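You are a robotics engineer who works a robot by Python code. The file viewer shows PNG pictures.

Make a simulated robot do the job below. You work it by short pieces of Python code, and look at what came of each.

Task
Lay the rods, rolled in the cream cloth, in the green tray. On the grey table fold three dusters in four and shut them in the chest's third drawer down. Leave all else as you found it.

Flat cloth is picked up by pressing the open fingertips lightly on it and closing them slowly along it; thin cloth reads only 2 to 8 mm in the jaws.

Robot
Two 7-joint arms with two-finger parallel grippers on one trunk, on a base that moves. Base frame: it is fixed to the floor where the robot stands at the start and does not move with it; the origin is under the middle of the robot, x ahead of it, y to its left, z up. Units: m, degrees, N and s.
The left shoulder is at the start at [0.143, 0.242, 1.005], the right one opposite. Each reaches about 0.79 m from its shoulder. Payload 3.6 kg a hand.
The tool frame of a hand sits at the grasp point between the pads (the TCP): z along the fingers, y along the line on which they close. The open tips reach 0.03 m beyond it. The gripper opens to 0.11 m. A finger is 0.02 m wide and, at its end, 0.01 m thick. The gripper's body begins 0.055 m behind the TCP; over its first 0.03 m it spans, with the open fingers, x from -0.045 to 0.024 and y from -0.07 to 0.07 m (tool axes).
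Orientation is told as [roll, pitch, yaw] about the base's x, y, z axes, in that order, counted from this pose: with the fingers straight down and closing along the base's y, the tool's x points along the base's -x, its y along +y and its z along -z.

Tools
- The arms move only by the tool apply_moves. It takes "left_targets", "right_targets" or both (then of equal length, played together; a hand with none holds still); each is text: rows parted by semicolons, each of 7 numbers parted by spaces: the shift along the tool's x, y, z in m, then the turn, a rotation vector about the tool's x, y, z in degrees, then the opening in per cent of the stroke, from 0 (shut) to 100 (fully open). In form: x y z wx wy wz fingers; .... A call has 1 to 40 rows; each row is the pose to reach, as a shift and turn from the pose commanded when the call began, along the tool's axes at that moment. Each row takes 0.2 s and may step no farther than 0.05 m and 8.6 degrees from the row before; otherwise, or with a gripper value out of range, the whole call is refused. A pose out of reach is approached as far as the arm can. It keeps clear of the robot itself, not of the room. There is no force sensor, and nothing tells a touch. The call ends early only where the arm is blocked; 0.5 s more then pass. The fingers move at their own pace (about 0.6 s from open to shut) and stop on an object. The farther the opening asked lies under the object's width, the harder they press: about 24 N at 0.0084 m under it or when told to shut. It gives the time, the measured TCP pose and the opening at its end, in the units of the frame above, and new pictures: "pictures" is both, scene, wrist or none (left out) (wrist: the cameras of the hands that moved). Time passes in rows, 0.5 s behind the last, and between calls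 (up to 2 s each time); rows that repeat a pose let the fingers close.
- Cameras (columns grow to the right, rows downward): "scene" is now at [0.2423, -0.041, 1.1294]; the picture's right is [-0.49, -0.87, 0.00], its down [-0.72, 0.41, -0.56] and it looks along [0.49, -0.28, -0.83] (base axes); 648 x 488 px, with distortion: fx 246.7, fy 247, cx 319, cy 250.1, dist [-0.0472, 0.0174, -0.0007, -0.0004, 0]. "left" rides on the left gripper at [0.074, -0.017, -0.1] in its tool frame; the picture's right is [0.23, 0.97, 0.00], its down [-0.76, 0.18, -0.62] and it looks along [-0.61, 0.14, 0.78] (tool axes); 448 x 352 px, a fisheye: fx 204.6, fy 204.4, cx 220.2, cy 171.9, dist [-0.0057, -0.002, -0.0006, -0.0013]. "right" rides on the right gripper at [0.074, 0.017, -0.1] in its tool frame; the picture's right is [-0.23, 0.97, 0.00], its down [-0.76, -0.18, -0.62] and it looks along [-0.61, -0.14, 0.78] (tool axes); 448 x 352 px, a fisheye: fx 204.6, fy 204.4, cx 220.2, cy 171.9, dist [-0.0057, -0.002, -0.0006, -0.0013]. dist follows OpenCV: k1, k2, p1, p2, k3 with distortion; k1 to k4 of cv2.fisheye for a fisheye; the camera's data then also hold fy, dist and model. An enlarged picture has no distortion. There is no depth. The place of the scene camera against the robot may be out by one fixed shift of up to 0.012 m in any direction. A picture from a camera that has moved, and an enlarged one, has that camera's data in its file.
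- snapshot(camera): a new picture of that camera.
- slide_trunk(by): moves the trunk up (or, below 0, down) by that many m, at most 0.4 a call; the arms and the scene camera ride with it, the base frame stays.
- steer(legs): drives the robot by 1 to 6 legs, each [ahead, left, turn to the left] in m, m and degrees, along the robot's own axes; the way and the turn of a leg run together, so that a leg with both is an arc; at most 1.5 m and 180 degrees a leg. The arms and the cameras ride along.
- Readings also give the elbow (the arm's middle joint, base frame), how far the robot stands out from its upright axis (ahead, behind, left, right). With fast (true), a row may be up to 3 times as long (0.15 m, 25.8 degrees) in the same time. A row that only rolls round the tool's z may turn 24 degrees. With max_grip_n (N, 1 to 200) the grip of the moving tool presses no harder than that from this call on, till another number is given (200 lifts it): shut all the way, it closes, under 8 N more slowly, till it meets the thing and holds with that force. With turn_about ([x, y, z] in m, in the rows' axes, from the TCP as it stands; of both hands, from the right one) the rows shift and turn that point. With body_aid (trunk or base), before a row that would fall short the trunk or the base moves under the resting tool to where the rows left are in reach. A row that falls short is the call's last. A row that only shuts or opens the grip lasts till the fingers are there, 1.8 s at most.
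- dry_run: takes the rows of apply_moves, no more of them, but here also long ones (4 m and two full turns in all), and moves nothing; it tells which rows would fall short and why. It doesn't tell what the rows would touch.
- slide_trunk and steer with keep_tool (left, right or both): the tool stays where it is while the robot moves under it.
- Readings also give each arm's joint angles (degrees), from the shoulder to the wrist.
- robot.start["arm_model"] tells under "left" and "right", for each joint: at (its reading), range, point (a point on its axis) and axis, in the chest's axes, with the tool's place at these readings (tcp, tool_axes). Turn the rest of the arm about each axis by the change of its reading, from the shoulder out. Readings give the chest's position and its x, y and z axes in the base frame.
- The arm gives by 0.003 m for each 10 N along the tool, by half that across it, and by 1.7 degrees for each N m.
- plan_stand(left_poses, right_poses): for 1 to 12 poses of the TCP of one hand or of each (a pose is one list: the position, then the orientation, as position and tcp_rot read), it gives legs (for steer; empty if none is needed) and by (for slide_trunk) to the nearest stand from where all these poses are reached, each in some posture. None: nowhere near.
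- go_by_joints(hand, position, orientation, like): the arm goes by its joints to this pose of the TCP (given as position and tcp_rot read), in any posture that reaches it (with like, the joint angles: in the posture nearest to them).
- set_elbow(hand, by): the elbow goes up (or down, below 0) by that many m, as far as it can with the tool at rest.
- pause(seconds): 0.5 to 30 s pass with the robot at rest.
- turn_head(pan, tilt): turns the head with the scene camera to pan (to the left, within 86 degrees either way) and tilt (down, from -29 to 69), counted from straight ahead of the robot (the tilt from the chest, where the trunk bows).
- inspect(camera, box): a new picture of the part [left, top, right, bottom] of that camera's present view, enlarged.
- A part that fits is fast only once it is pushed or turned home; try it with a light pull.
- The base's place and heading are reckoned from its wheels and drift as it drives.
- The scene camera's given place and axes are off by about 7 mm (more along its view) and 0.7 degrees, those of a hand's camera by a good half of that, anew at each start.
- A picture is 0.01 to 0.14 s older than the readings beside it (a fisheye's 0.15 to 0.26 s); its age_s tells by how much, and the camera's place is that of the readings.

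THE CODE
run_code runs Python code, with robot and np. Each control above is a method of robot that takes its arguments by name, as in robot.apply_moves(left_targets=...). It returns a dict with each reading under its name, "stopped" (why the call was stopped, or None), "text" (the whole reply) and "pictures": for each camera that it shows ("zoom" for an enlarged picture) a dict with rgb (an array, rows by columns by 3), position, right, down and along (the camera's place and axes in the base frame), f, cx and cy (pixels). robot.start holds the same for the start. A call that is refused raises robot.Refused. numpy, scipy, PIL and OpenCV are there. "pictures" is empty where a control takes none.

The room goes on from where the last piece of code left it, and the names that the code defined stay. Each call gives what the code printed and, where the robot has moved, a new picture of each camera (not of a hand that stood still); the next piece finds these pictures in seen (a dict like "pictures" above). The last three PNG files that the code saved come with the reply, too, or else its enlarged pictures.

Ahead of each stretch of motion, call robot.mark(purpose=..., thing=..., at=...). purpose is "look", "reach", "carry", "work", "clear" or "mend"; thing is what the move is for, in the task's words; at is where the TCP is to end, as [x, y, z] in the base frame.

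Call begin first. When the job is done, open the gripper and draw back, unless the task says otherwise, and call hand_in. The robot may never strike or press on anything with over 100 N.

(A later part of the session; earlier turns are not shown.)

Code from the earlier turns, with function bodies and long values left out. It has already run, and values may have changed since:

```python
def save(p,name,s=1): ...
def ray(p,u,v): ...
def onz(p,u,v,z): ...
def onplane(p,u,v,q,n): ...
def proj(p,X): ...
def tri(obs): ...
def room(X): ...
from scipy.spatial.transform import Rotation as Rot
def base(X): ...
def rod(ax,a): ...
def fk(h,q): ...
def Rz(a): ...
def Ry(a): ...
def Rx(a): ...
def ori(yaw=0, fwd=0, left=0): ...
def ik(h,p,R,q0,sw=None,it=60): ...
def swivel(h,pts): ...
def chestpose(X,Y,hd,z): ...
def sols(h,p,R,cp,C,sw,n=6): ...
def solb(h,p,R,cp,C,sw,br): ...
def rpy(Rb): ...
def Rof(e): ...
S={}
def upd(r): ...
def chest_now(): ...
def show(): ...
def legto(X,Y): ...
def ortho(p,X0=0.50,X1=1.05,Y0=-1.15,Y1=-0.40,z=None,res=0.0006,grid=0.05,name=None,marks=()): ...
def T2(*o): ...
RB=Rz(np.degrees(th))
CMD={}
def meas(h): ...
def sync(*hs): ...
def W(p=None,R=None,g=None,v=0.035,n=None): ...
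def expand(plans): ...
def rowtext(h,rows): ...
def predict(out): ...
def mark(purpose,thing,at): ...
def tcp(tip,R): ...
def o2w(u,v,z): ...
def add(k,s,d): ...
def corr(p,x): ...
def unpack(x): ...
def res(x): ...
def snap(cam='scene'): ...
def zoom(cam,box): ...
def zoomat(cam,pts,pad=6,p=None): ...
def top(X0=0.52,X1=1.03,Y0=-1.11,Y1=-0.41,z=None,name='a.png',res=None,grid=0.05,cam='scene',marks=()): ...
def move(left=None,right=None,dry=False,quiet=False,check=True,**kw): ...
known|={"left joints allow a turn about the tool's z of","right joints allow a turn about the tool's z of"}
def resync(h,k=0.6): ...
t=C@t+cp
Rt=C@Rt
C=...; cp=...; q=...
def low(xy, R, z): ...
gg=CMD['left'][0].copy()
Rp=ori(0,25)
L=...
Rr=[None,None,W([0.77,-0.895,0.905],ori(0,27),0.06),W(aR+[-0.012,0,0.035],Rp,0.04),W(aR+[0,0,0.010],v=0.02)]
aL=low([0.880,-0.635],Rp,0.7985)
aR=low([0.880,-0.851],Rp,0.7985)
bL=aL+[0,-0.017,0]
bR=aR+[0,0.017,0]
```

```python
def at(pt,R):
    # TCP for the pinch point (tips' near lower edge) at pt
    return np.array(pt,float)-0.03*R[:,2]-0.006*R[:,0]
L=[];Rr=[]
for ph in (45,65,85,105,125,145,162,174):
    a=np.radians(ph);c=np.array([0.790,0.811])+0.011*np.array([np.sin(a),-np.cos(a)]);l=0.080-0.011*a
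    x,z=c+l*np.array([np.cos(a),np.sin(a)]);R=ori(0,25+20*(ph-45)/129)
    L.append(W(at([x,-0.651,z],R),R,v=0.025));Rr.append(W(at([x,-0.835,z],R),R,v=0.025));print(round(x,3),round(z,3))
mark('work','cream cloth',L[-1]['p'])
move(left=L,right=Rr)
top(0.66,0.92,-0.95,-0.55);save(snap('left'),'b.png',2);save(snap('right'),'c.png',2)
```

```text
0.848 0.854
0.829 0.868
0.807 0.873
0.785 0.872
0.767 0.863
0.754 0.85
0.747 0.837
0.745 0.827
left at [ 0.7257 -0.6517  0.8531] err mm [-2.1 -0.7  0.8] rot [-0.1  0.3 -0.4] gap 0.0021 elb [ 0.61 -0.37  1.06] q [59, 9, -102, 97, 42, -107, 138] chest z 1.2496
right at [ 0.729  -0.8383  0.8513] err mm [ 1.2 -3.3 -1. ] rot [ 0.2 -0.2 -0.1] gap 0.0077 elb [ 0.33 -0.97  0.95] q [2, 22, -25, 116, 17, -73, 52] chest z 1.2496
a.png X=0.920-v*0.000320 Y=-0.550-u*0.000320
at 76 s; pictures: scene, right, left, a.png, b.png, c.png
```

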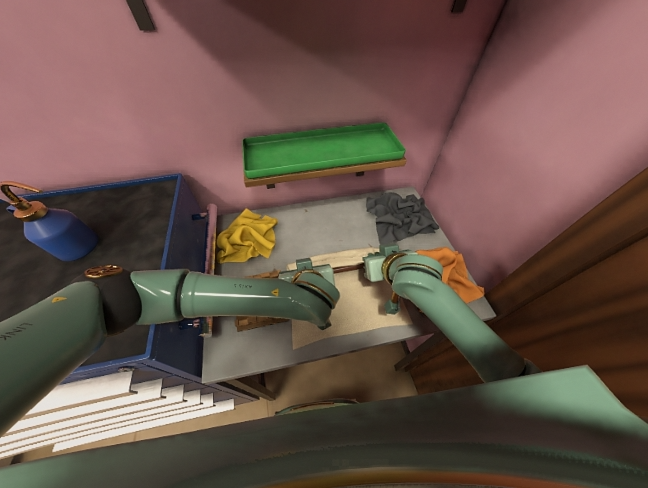

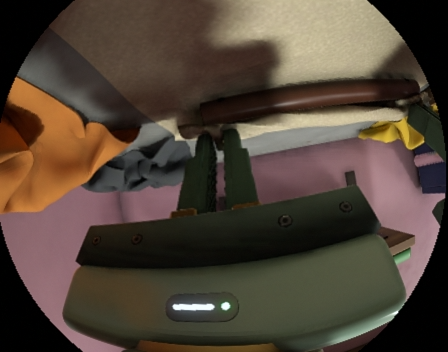

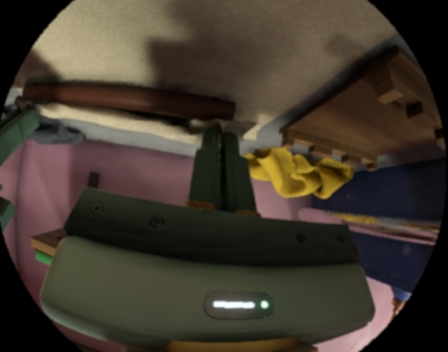

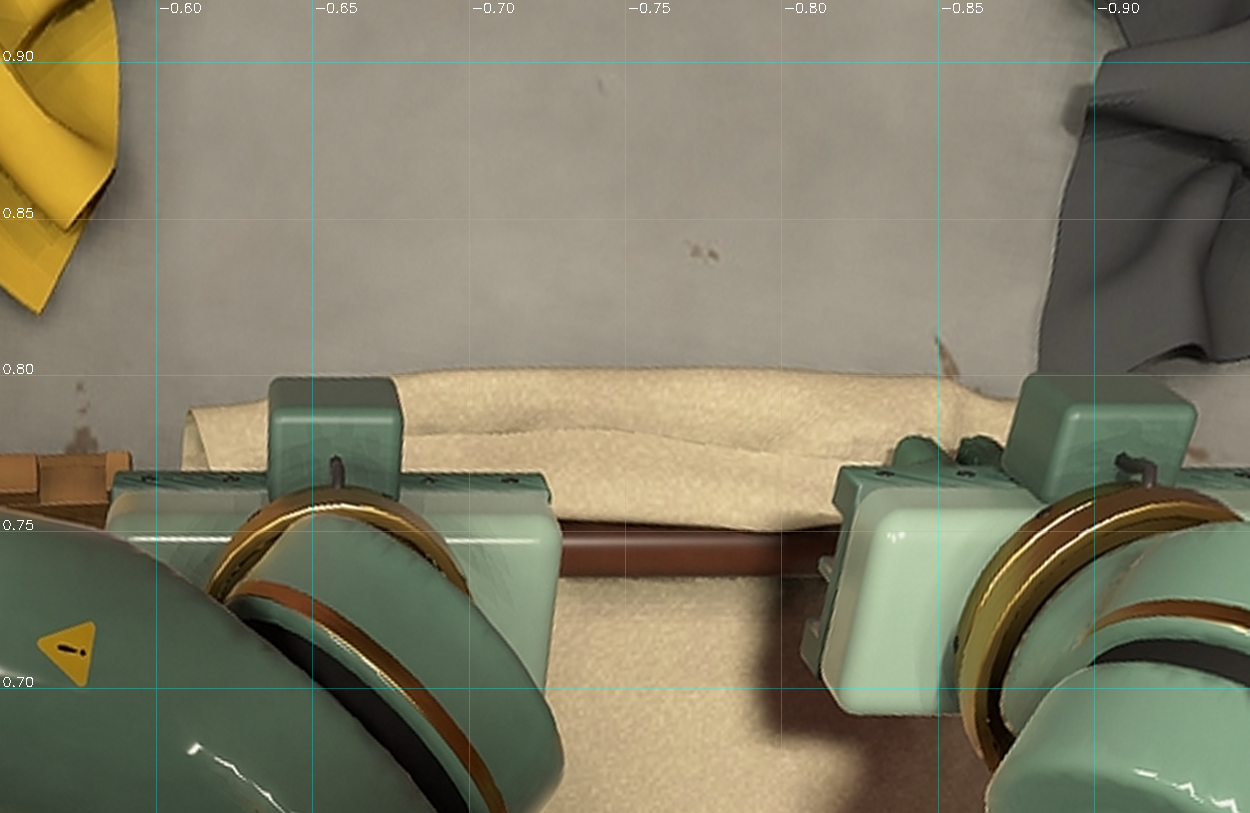

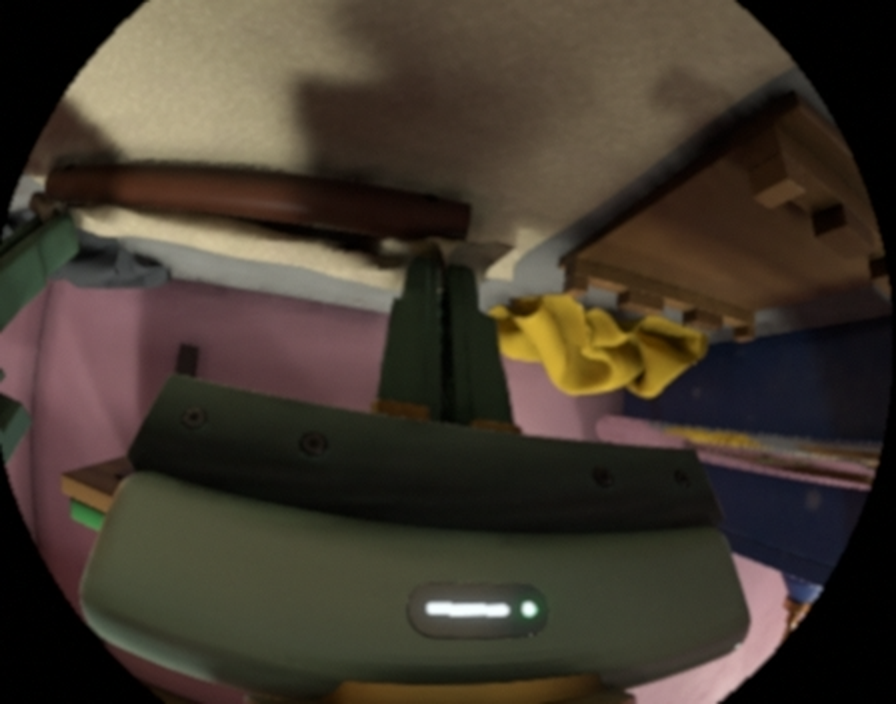

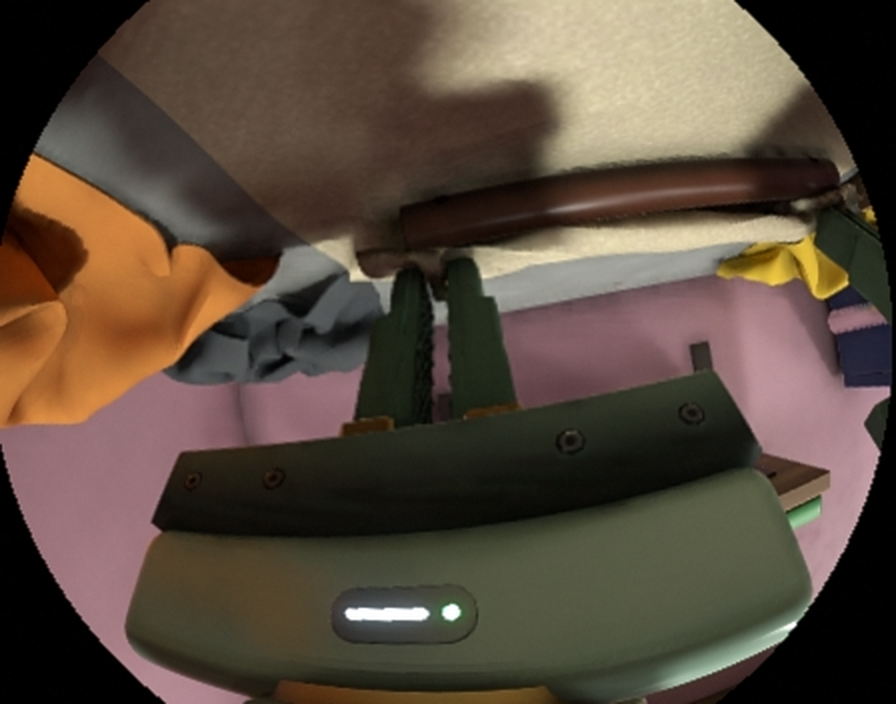

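```python
resync('left');resync('right')
pL,pR=CMD['left'][0].copy(),CMD['right'][0].copy()
Rn=ori(0,12)
nL=low([0.586,-0.629],Rn,0.7995);nR=low([0.586,-0.848],Rn,0.7995)
L=[W(pL+[0,0.006,0],g=0.02,n=1),W(pL+[-0.025,0.014,0.002],g=0.036,n=2),W(nL+[0.05,0,0.04],ori(0,25)),W(nL+[0,0,0.012],Rn)]
Rr=[W(pR+[0,-0.006,0],g=0.02,n=1),W(pR+[-0.025,-0.012,0.002],g=0.036,n=2),W(nR+[0.05,0,0.04],ori(0,25)),W(nR+[0,0,0.012],Rn)]
move(left=L,right=Rr,dry=True)
```

```text
pred left 8 rows bad [] elbow [ 0.58 -0.36  1.02] [ 0.61 -0.34  1.06] q [50.0, 10.0, -102.0, 97.0, 41.0, -124.0, 138.0] [60.0, 14.0, -93.0, 114.0, 73.0, -107.0, 143.0]
 pred right 8 rows bad [] elbow [ 0.28 -0.98  0.95] [ 0.34 -0.95  0.96] q [-9.0, 19.0, -24.0, 116.0, 17.0, -124.0, 52.0] [2.0, 25.0, -16.0, 132.0, 53.0, -73.0, 65.0]
  every row is in reach
at 76 s; pictures: scene
```

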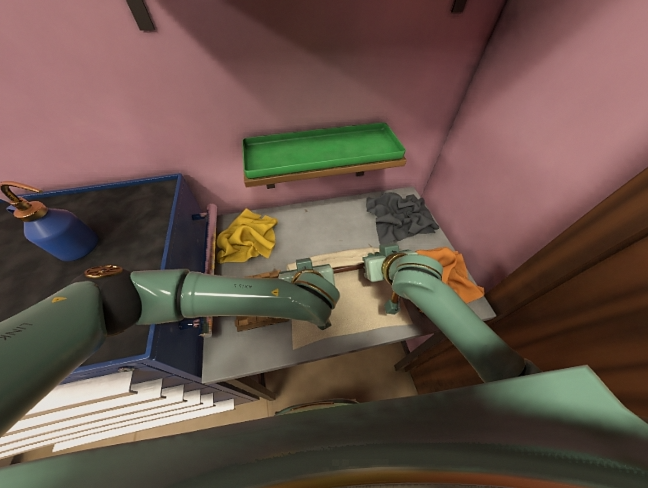

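```python
ps=snap();print('chest corners',[room(onz(ps,u,v,0.975)) for u,v in((151,358),(181,174))])
OBS=dict(chest=([0.553,-0.385,0],[1.0,0.29,0.975]),handles=([0.52,-0.345,0],[0.56,0.25,0.94]),bar=([0.6,-0.445,0.865],[0.98,-0.385,0.895]),
 door=([-1,-1.5,0],[2,-1.118,2.5]),wall=([1.025,-2,0],[1.5,1,2.5]),shelf=([0.879,-0.96,1.002],[1.03,-0.55,1.042]),shelf2=([0.74,-1.08,1.37],[1.03,-0.39,1.5]),
 table=([0.538,-1.09,0.77],[1.02,-0.40,0.800]),can=([0.78,-0.33,0.97],[0.88,-0.11,1.17]))
def boxd(Pts,lo,hi):
    d=np.maximum(np.array(lo)-Pts,Pts-np.array(hi));return np.linalg.norm(np.maximum(d,0),axis=1)+np.minimum(d.max(1),0)
def spheres(h,q,cp,C):
    t,Rt,pts,_=fk(h,q);out=[]
    for s in np.linspace(0,1,6): out.append((*(pts[1]*(1-s)+pts[3]*s),0.06,0))
    for s in np.linspace(0.15,1,6): out.append((*(pts[3]*(1-s)+pts[5]*s),0.047 if s<0.9 else 0.055,1))
    out.append((*(t-0.14*Rt[:,2]),0.043,2))
    for y in(-0.055,0,0.055):
        for z in(-0.07,-0.10): out.append((*(t+Rt@[0,y,z]),0.022,3))
    out.append((*(t+Rt@[-0.028,0,-0.09]),0.022,3))
    out.append((*(t+Rt@[0.082,-0.017 if h=='left' else 0.017,-0.105]),0.024,4))
    A=np.array(out);A[:,:3]=(A[:,:3]@C.T+cp)@RB;return A
PART=['upper','fore','wrist','hand','cam']
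def predict(out,verbose=True,q0=None,chest=None):
    cp,C=chest or chest_now();worst={};SP={};allbad=[]
    for h,rows in out.items():
        q=np.array(S[h+'_joint angles'] if q0 is None or h not in q0 else q0[h]);E=[];Q=[];bad=[];SP[h]=[]
        for i,(p,R,g) in enumerate(rows):
            q,ok=ik(h,C.T@(base(p)-cp),C.T@RB@R,q,None,30);Q.append(q)
            if not ok: bad.append(i)
            A=spheres(h,q,cp,C);E.append(A[5,:3]);SP[h].append(A)
            for n,(lo,hi) in OBS.items():
                d=boxd(A[:,:3],lo,hi)-A[:,3];j=d.argmin();k=(h,n)
                if k not in worst or d[j]<worst[k][0]: worst[k]=(round(float(d[j]),3),PART[int(A[j,4])],i)
        E=np.array(E);Q=np.array(Q);allbad+=bad
        if verbose: print(' pred',h,len(rows),'rows bad',bad,'elbow',E.min(0).round(2),E.max(0).round(2),'q',Q.min(0).round().astype(int).tolist(),Q.max(0).round().astype(int).tolist())
    for h in('left','right'):
        if h not in SP: SP[h]=[spheres(h,S[h+'_joint angles'],cp,C)]*len(next(iter(out.values())))
    dd=[(np.linalg.norm(a[:,None,:3]-b[None,:,:3],axis=2)-a[:,None,3]-b[None,:,3]).min() for a,b in zip(SP['left'],SP['right'])]
    worst[('arm','arm')]=(round(float(min(dd)),3),'',int(np.argmin(dd)))
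    tight={k:v for k,v in worst.items() if v[0]<0.03}
    if tight: print('  tight',tight)
    return min(v[0] for v in worst.values())
def move(left=None,right=None,dry=False,quiet=False,check=True,margin=0.008,**kw):
    plans={h:w for h,w in(('left',left),('right',right)) if w}
    out=expand(plans);N=len(next(iter(out.values())))
    if dry or check:
        t=robot.dry_run(**{h+'_targets':rowtext(h,out[h] if N<=40 else out[h][1::2]) for h in out})['text']
        c=predict(out,dry)
        if dry: print(' ',t);return
        if 'every row is in reach' not in t or c<margin: predict(out);print(t);raise RuntimeError('not in reach or too tight; nothing moved')
    for a in range(0,N,40):
        r=upd(robot.apply_moves(**{h+'_targets':rowtext(h,out[h][a:a+40]) for h in out},**kw))
        for h in out: CMD[h]=list(out[h][a:a+40][-1])
        err={h:(meas(h)[0]-CMD[h][0]) for h in out}
        extra=[l for l in r['text'].split('\n') if l.split(':')[0] not in known]
        if extra: print('EXTRA',extra)
        if r['stopped'] or max(np.linalg.norm(e) for e in err.values())>0.012 or any('out of reach' in l for l in extra):
            print('STOP',r['text']);sync(*out);show();raise RuntimeError('stopped')
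    if not quiet:
        for h in out:
            print(h,'at',meas(h)[0],'err mm',(err[h]*1000).round(1),'rot',np.degrees(Rot.from_matrix(meas(h)[1]@CMD[h][1].T).as_rotvec()).round(1),'gap',S[h+'_finger_gap'],'elb',room(S[h+'_elbow']).round(2),'q',np.round(S[h+'_joint angles']).astype(int).tolist(),'chest z',S['chest position'][2])
    return r
move(left=L,right=Rr,dry=True)
cp,C=chest_now()
for sw in(85,95,105):
    q,ok=ik('left',C.T@(base(CMD['left'][0])-cp),C.T@RB@CMD['left'][1],S['left_joint angles'],sw);print(sw,ok,spheres('left',q,cp,C)[5])
    predict(expand(dict(left=L,right=Rr)),q0=dict(left=q))
```

```text
chest corners [array([ 0.551 , -0.3909,  0.975 ]), array([ 0.9998, -0.3839,  0.975 ])]
 pred left 8 rows bad [] elbow [ 0.58 -0.36  1.02] [ 0.61 -0.34  1.06] q [50, 10, -102, 97, 41, -124, 138] [60, 14, -93, 114, 73, -107, 143]
 pred right 8 rows bad [] elbow [ 0.28 -0.98  0.95] [ 0.34 -0.95  0.96] q [-9, 19, -24, 116, 17, -124, 52] [2, 25, -16, 132, 53, -73, 65]
  tight {('left', 'chest'): (-0.011, 'upper', 7), ('left', 'handles'): (0.026, 'upper', 7)}
  every row is in reach
85 True [ 0.6264 -0.3786  1.0802  0.06    0.    ]
 pred left 8 rows bad [] elbow [ 0.61 -0.37  1.05] [ 0.63 -0.35  1.08] q [58, 8, -108, 97, 45, -118, 143] [65, 13, -100, 114, 75, -105, 147]
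 pred right 8 rows bad [] elbow [ 0.28 -0.98  0.95] [ 0.34 -0.95  0.96] q [-9, 19, -24, 116, 17, -124, 52] [2, 25, -16, 132, 53, -73, 65]
  tight {('left', 'chest'): (0.018, 'upper', 7)}
95 True [ 0.642  -0.3925  1.1089  0.06    0.    ]
 pred left 8 rows bad [] elbow [ 0.63 -0.39  1.09] [ 0.64 -0.36  1.11] q [67, 6, -116, 97, 50, -110, 148] [72, 11, -109, 114, 76, -103, 153]
 pred right 8 rows bad [] elbow [ 0.28 -0.98  0.95] [ 0.34 -0.95  0.96] q [-9, 19, -24, 116, 17, -124, 52] [2, 25, -16, 132, 53, -73, 65]
105 True [ 0.6528 -0.4104  1.1373  0.06    0.    ]
 pred left 8 rows bad [] elbow [ 0.65 -0.41  1.12] [ 0.66 -0.38  1.15] q [75, 2, -124, 97, 54, -105, 150] [79, 7, -116, 114, 76, -95, 159]
 pred right 8 rows bad [] elbow [ 0.28 -0.98  0.95] [ 0.34 -0.95  0.96] q [-9, 19, -24, 116, 17, -124, 52] [2, 25, -16, 132, 53, -73, 65]
at 76 s; pictures: scene
```

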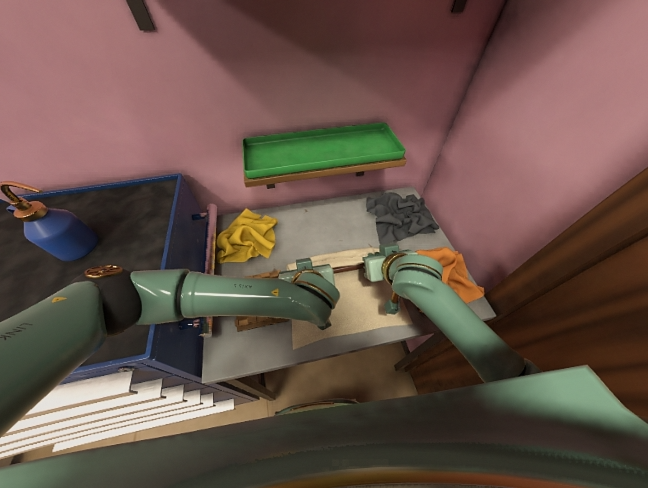

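```python
OBS['chest']=([0.551,-0.391,0],[1.0,0.29,0.975])
mark('reach','cream cloth',nL)
upd(robot.set_elbow(hand='left',by=0.05));print(meas('left')[0]-CMD['left'][0],room(S['left_elbow']))
move(left=L,right=Rr)
top(0.53,0.88,-0.95,-0.55);save(snap('left'),'b.png',2);save(snap('right'),'c.png',2)
```

```text
[-0.0005 -0.0001  0.0008] [ 0.6452 -0.3936  1.1161]
left at [ 0.5803 -0.6265  0.8402] err mm [ 0.5  2.5 -2.6] rot [-0.1 -0.3 -0. ] gap 0.0361 elb [ 0.62 -0.35  1.07] q [62, 12, -105, 113, 74, -108, 146] chest z 1.2496
right at [ 0.5787 -0.8487  0.8437] err mm [-1.1 -0.7  0.9] rot [ 0.1 -0.1  0.1] gap 0.0358 elb [ 0.28 -0.95  0.95] q [-9, 20, -16, 132, 53, -123, 65] chest z 1.2496
a.png X=0.880-v*0.000368 Y=-0.550-u*0.000368
at 79 s; pictures: scene, right, left, a.png, b.png, c.png
```

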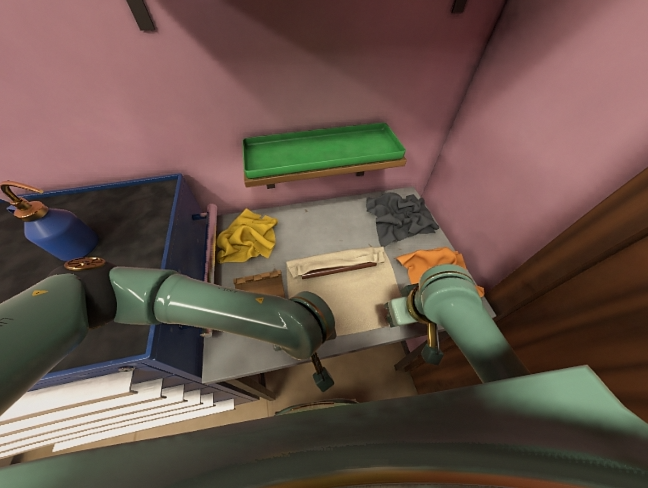

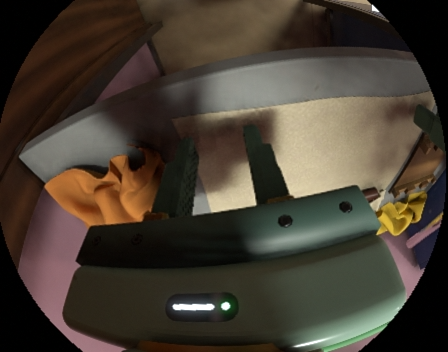

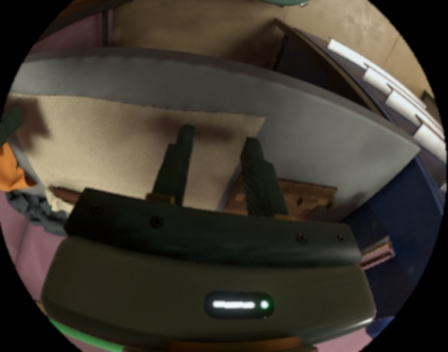

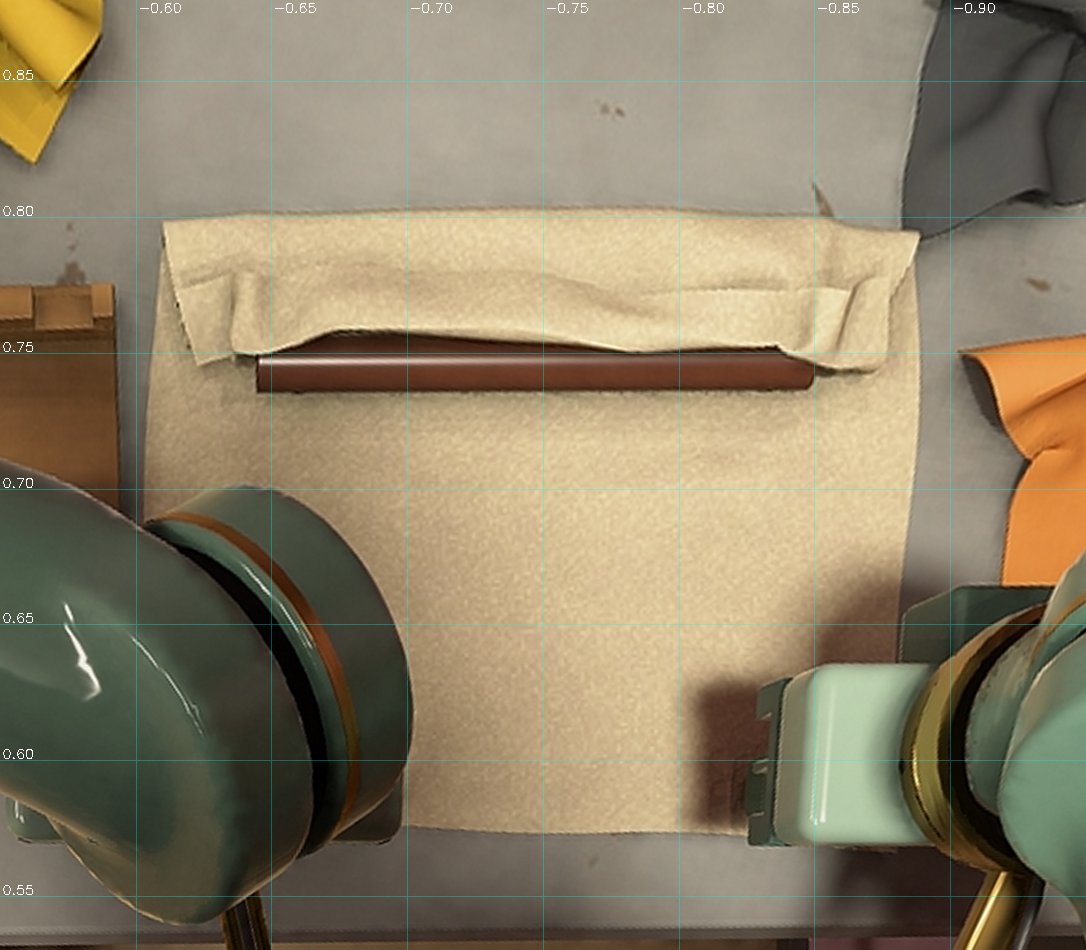

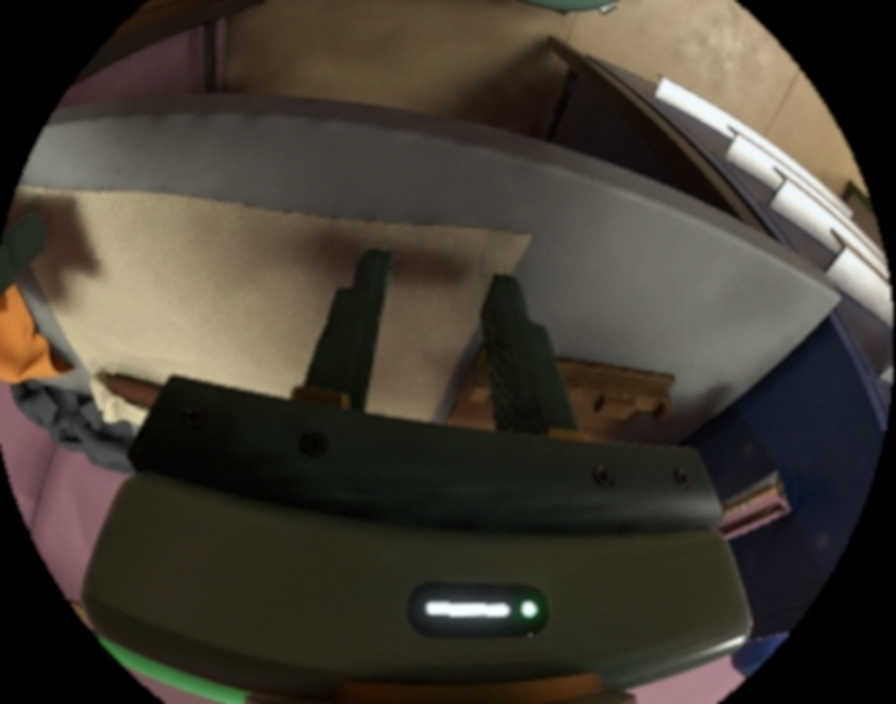

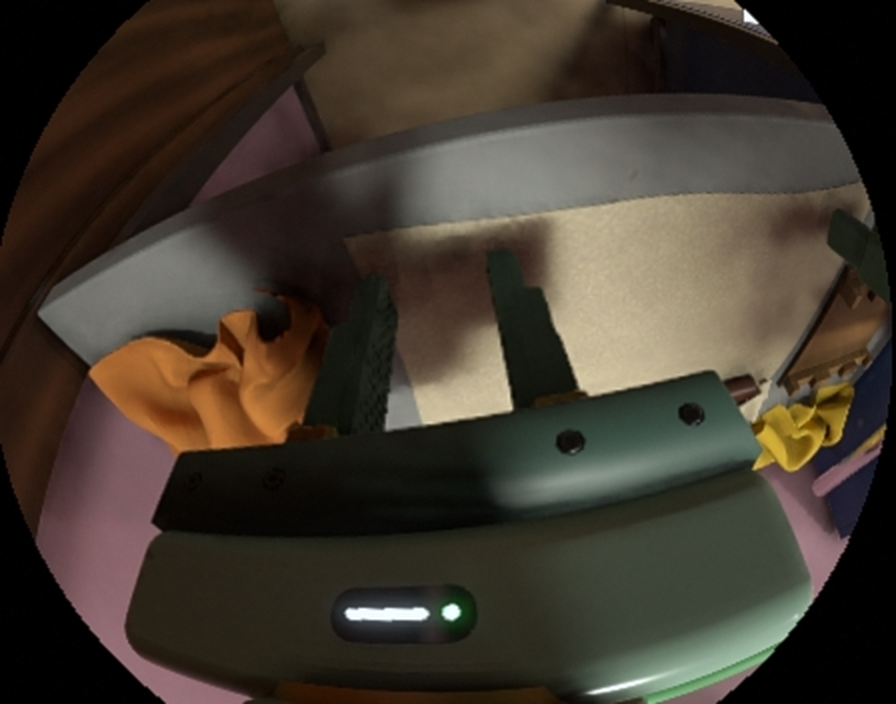

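```python
pl,pr=snap('left'),snap('right')
print(room(onz(pl,531/2,235/2,0.8005)),room(onz(pr,344/2,238/2,0.8005)))
resync('left');resync('right')
nL=low([0.585,-0.627],Rn,0.7995);nR=low([0.585,-0.850],Rn,0.7995)
move(left=[W(nL,Rn,n=2)],right=[W(nR,Rn,n=2)])
bL=nL+[0,-0.015,0];bR=nR+[0,0.015,0]
mark('work','cream cloth',bL+[0.005,0,0.03])
move(left=[W(bL,g=0.004,n=7),W(g=0.0,n=1),W(n=1),W(bL+[0.004,0,0.03],v=0.015)],right=[W(bR,g=0.004,n=7),W(g=0.0,n=1),W(n=1),W(bR+[0.004,0,0.03],v=0.015)])
save(snap('left'),'b.png',2);save(snap('right'),'c.png',2)
```

```text
[ 0.5652 -0.5968  0.8005] [ 0.5647 -0.8799  0.8005]
left at [ 0.5771 -0.627   0.8322] err mm [-1.6  0.   1.4] rot [ 0.   0.4 -0.1] gap 0.0361 elb [ 0.62 -0.35  1.07] q [61, 12, -106, 112, 73, -107, 145] chest z 1.2497
right at [ 0.5787 -0.8475  0.8317] err mm [-0.1  2.5  0.9] rot [ 0.1 -0.1  0.1] gap 0.0358 elb [ 0.28 -0.95  0.95] q [-10, 20, -17, 130, 51, -119, 63] chest z 1.2497
left at [ 0.583  -0.6433  0.8619] err mm [ 0.2 -1.3  1.1] rot [-0.  -0.2  0. ] gap 0.0018 elb [ 0.63 -0.37  1.08] q [65, 9, -103, 113, 80, -111, 148] chest z 1.2496
right at [ 0.5817 -0.8345  0.861 ] err mm [-1.1  0.5  0.2] rot [0.2 0.  0.1] gap 0.0076 elb [ 0.29 -0.93  0.95] q [-8, 15, -16, 134, 56, -132, 68] chest z 1.2496
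at 83 s; pictures: scene, right, left, b.png, c.png
```

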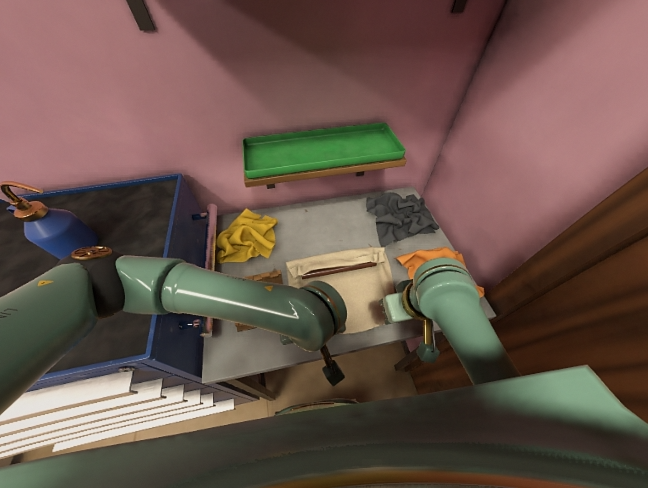

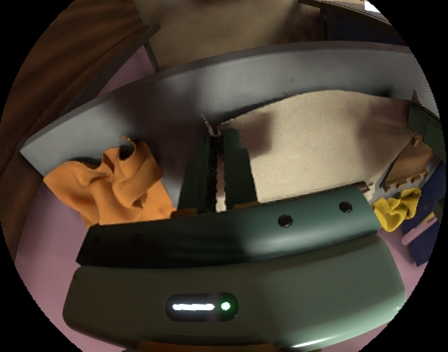

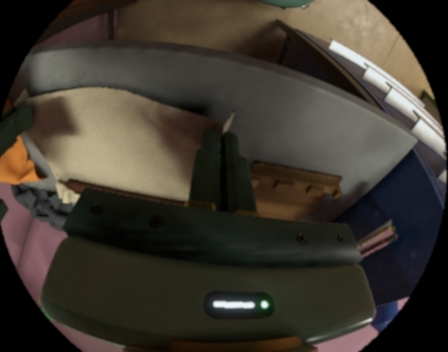

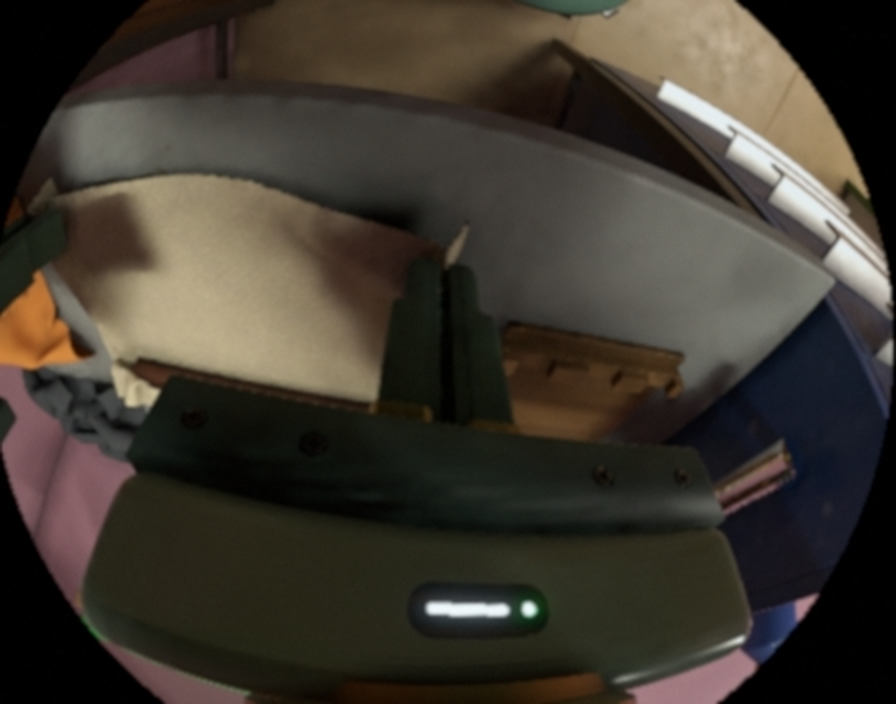

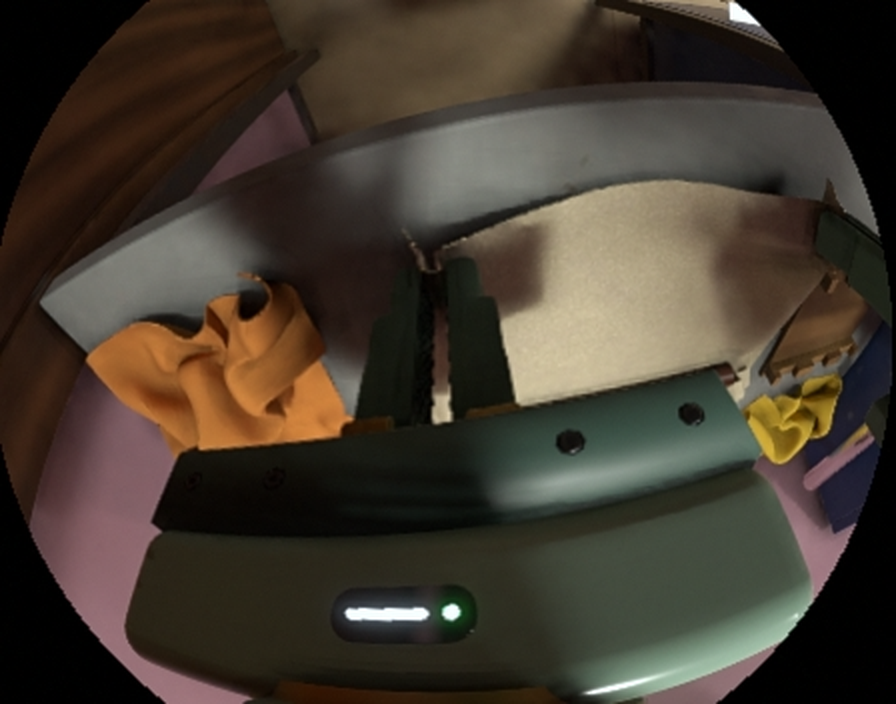

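```python
L=[];Rr=[]
for ph,tl in ((22,16),(38,20),(54,23),(70,24),(86,24),(102,23),(118,21),(134,19),(150,18),(165,18),(178,18)):
    a=np.radians(ph);c=np.array([0.741,0.814])+0.014*np.array([-np.sin(a),-np.cos(a)]);l=0.158-0.006*min(ph/120,1)-0.014*a
    x,z=c+l*np.array([-np.cos(a),np.sin(a)]);R=ori(0,tl)
    L.append(W(at([x,-0.638,z],R),R,v=0.045));Rr.append(W(at([x,-0.839,z],R),R,v=0.045));print((round(x,3),round(z,3)),end='')
L.append(W(at([0.843,-0.638,0.810],R),R,n=2));Rr.append(W(at([0.843,-0.839,0.810],R),R,n=2))
mark('work','cream cloth',L[-1]['p'])
move(left=L,right=Rr)
top(0.66,0.92,-0.95,-0.55);save(snap('left'),'b.png',2);save(snap('right'),'c.png',2)
```

```text
(np.float64(0.595), np.float64(0.858))(np.float64(0.617), np.float64(0.893))(np.float64(0.646), np.float64(0.921))(np.float64(0.681), np.float64(0.938))(np.float64(0.718), np.float64(0.945))(np.float64(0.754), np.float64(0.942))(np.float64(0.787), np.float64(0.929))(np.float64(0.814), np.float64(0.91))(np.float64(0.834), np.float64(0.884))(np.float64(0.845), np.float64(0.856))(np.float64(0.849), np.float64(0.832))  tight {('left', 'shelf'): (0.022, 'hand', 9), ('right', 'shelf'): (0.022, 'hand', 9)}
left at [ 0.8408 -0.6371  0.8424] err mm [1.4 0.9 2. ] rot [0.1 0.3 0. ] gap 0.0018 elb [ 0.64 -0.4   1.1 ] q [67, 4, -87, 62, 71, -84, 93] chest z 1.2492
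right at [ 0.8402 -0.8352  0.839 ] err mm [ 0.8  3.8 -1.4] rot [-0.4  0.2 -0.1] gap 0.0076 elb [ 0.5  -0.91  0.99] q [35, 10, -24, 78, 46, -102, 49] chest z 1.2492
a.png X=0.920-v*0.000320 Y=-0.550-u*0.000320
at 86 s; pictures: scene, right, left, a.png, b.png, c.png
```

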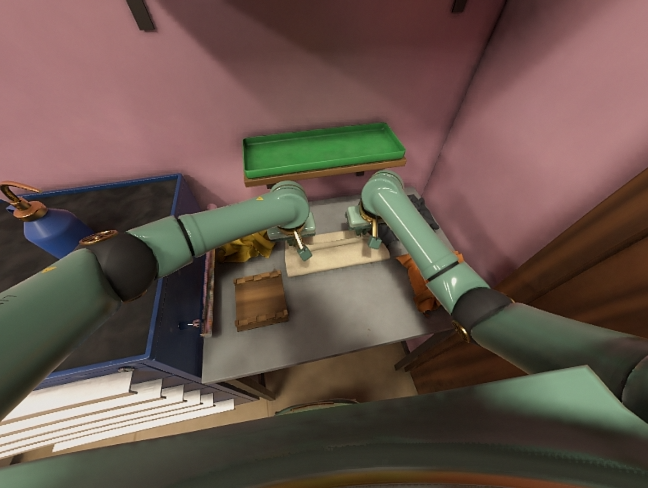

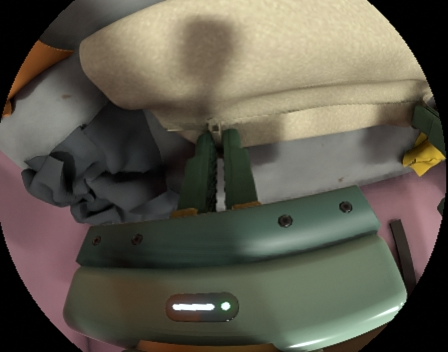

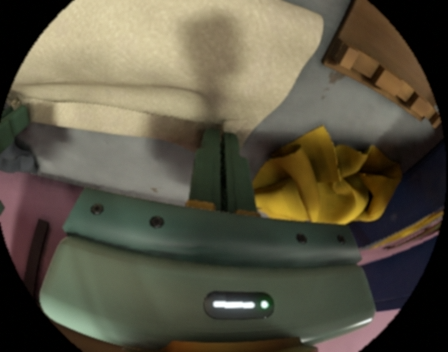

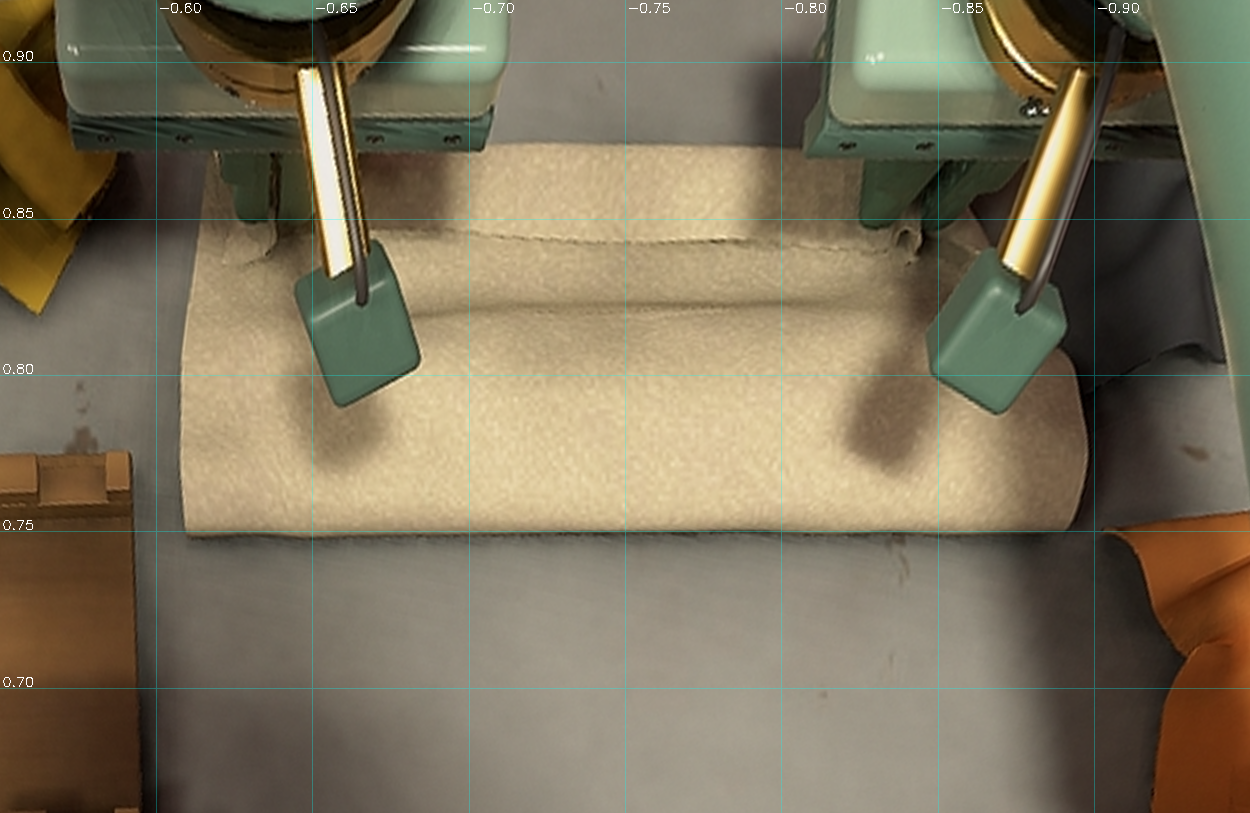

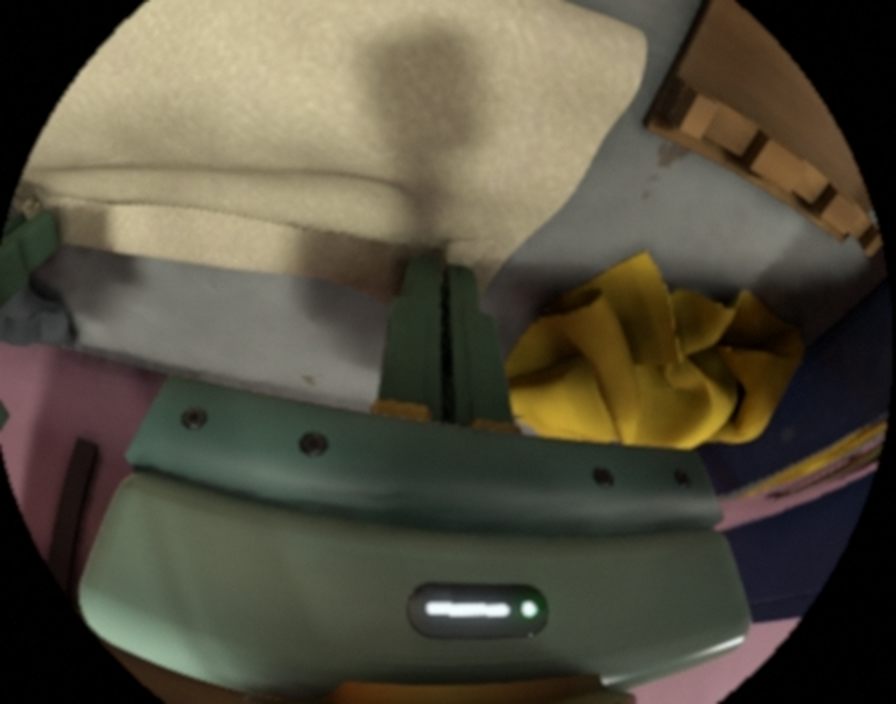

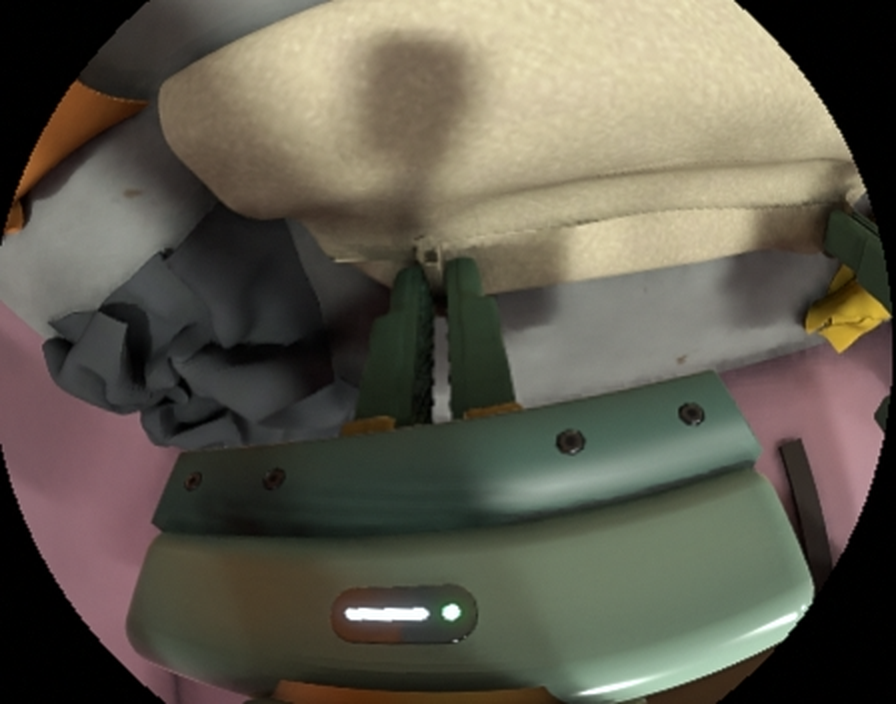

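```python
resync('left');resync('right')
pL,pR=CMD['left'][0].copy(),CMD['right'][0].copy()
Rb=ori(90,2);gb=tcp([0.781,-0.746,0.8035],Rb)
L=[W(pL+[0.004,0.003,0.002],g=0.02,n=1),W(pL+[0.006,0.006,0.02],g=0.03,n=1),W(pL+[-0.025,0.02,0.06]),W([0.76,-0.56,0.93],ori(0,18),0.04),W([0.75,-0.53,0.95],ori(0,18,5)),None]
Rr=[W(pR+[0.004,-0.003,0.002],g=0.02,n=1),W(pR+[0.006,-0.006,0.02],g=0.03,n=1),W(pR+[-0.025,0,0.06],ori(10,17)),W([0.79,-0.79,0.905],ori(50,10),0.07),W(gb+[0,0,0.055],Rb,0.10),W(gb+[0,0,0.045])]
mark('reach','roll of rods in the cream cloth',gb)
move(left=L,right=Rr)
top(0.66,0.92,-0.95,-0.55);top(0.85,1.05,-0.98,-0.52,z=1.040,name='b.png',grid=0.02);save(snap('right'),'c.png',2)
```

```text
tight {('right', 'shelf'): (0.027, 'hand', 13)}
left at [ 0.7494 -0.5305  0.951 ] err mm [-0.6 -0.5  1. ] rot [ 0.  -0.4  0.2] gap 0.0399 elb [ 0.64 -0.26  1.15] q [76, 30, -90, 111, 88, -111, 121] chest z 1.2494
right at [ 0.7756 -0.7469  0.8797] err mm [-4.3 -0.9  1.2] rot [ 0.1 -0.2 -0. ] gap 0.1005 elb [ 0.54 -0.9   1.01] q [41, 9, -39, 84, 77, -133, -6] chest z 1.2494
a.png X=0.920-v*0.000320 Y=-0.550-u*0.000320
b.png X=1.050-v*0.000368 Y=-0.520-u*0.000368
at 90 s; pictures: scene, right, left, a.png, b.png, c.png
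```

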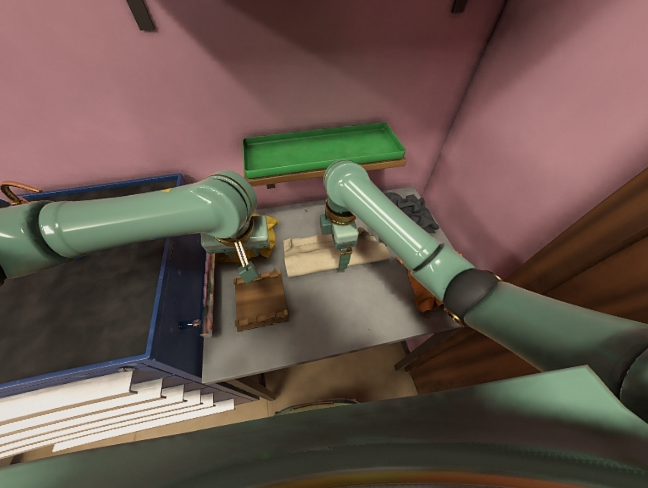

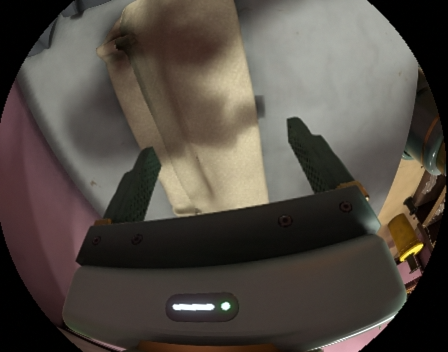

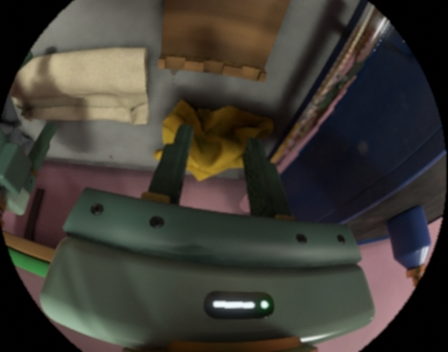

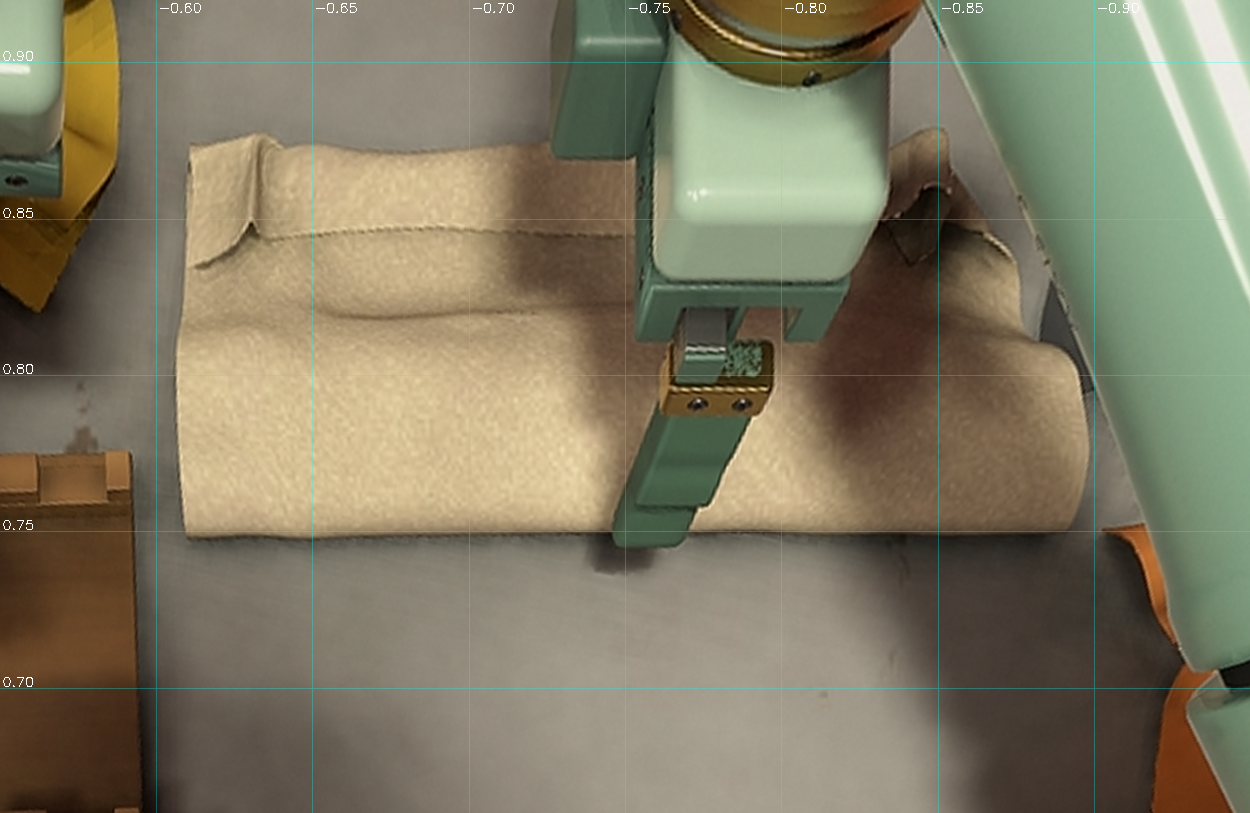

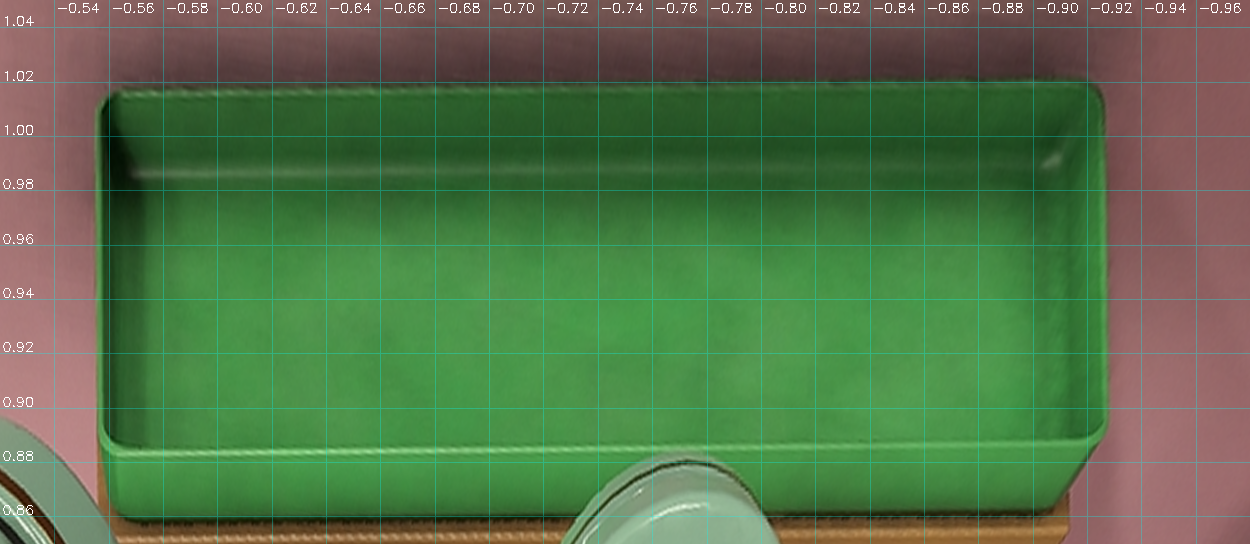

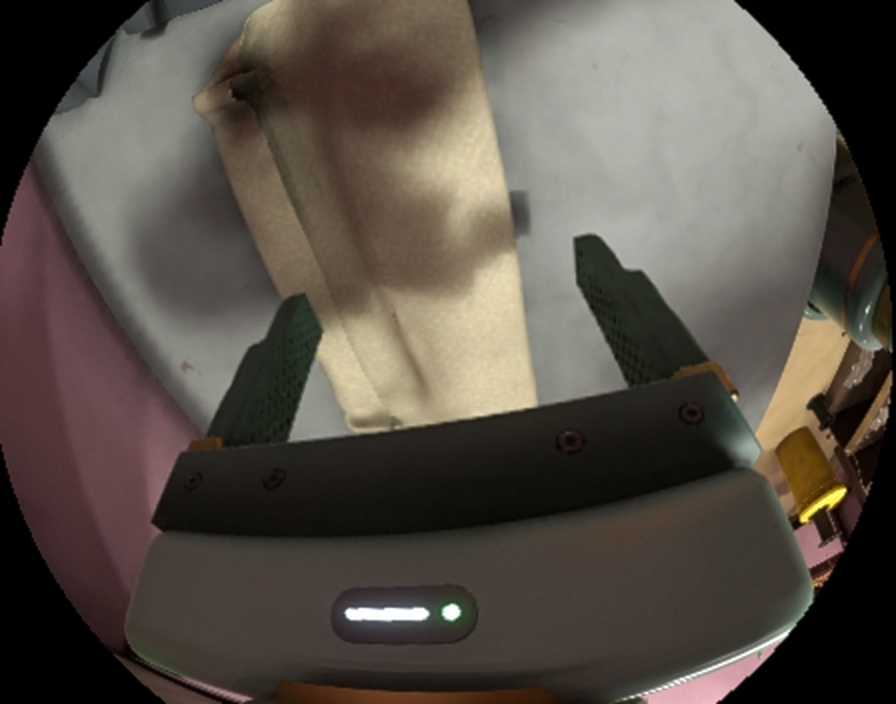

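```python
resync('right')
gb=tcp([0.779,-0.746,0.8045],Rb)
move(right=[W(gb+[0,0,0.02],Rb,0.09),W(gb,v=0.01),W(g=0.074,n=2),W(g=0.056,n=4)])
move(right=[W(g=0.0,n=1),W(n=1)],max_grip_n=18)
mark('carry','roll of rods in the cream cloth',[0.95,-0.742,1.06])
move(right=[W(gb+[-0.003,0,0.05],v=0.0125)])
save(zoomat('scene',[[0.7,-0.58,0.8],[0.9,-0.92,0.9],[0.7,-0.92,0.8],[0.9,-0.58,0.9]]),'a.png',2)
save(zoomat('left',[[0.72,-0.6,0.8],[0.88,-0.62,0.8],[0.75,-0.7,0.9]]),'b.png',2);save(snap('right'),'c.png',2)
```

```text
right at [ 0.7809 -0.7466  0.8342] err mm [ 2.9 -0.6 -0.3] rot [ 0.  -0.1  0.1] gap 0.0594 elb [ 0.52 -0.9   1.01] q [40, 9, -41, 78, 68, -120, -15] chest z 1.2494
right at [ 0.781  -0.7467  0.8341] err mm [ 3.  -0.7 -0.4] rot [0.1 0.  0. ] gap 0.0592 elb [ 0.53 -0.9   1.  ] q [40, 9, -41, 77, 68, -120, -15] chest z 1.2494
right at [ 0.7763 -0.7473  0.8856] err mm [ 1.3 -1.3  1.1] rot [ 0.1 -0.2  0.1] gap 0.0198 elb [ 0.53 -0.9   1.01] q [42, 10, -39, 85, 79, -135, -4] chest z 1.2493
at 95 s; pictures: scene, right, a.png, b.png, c.png
```

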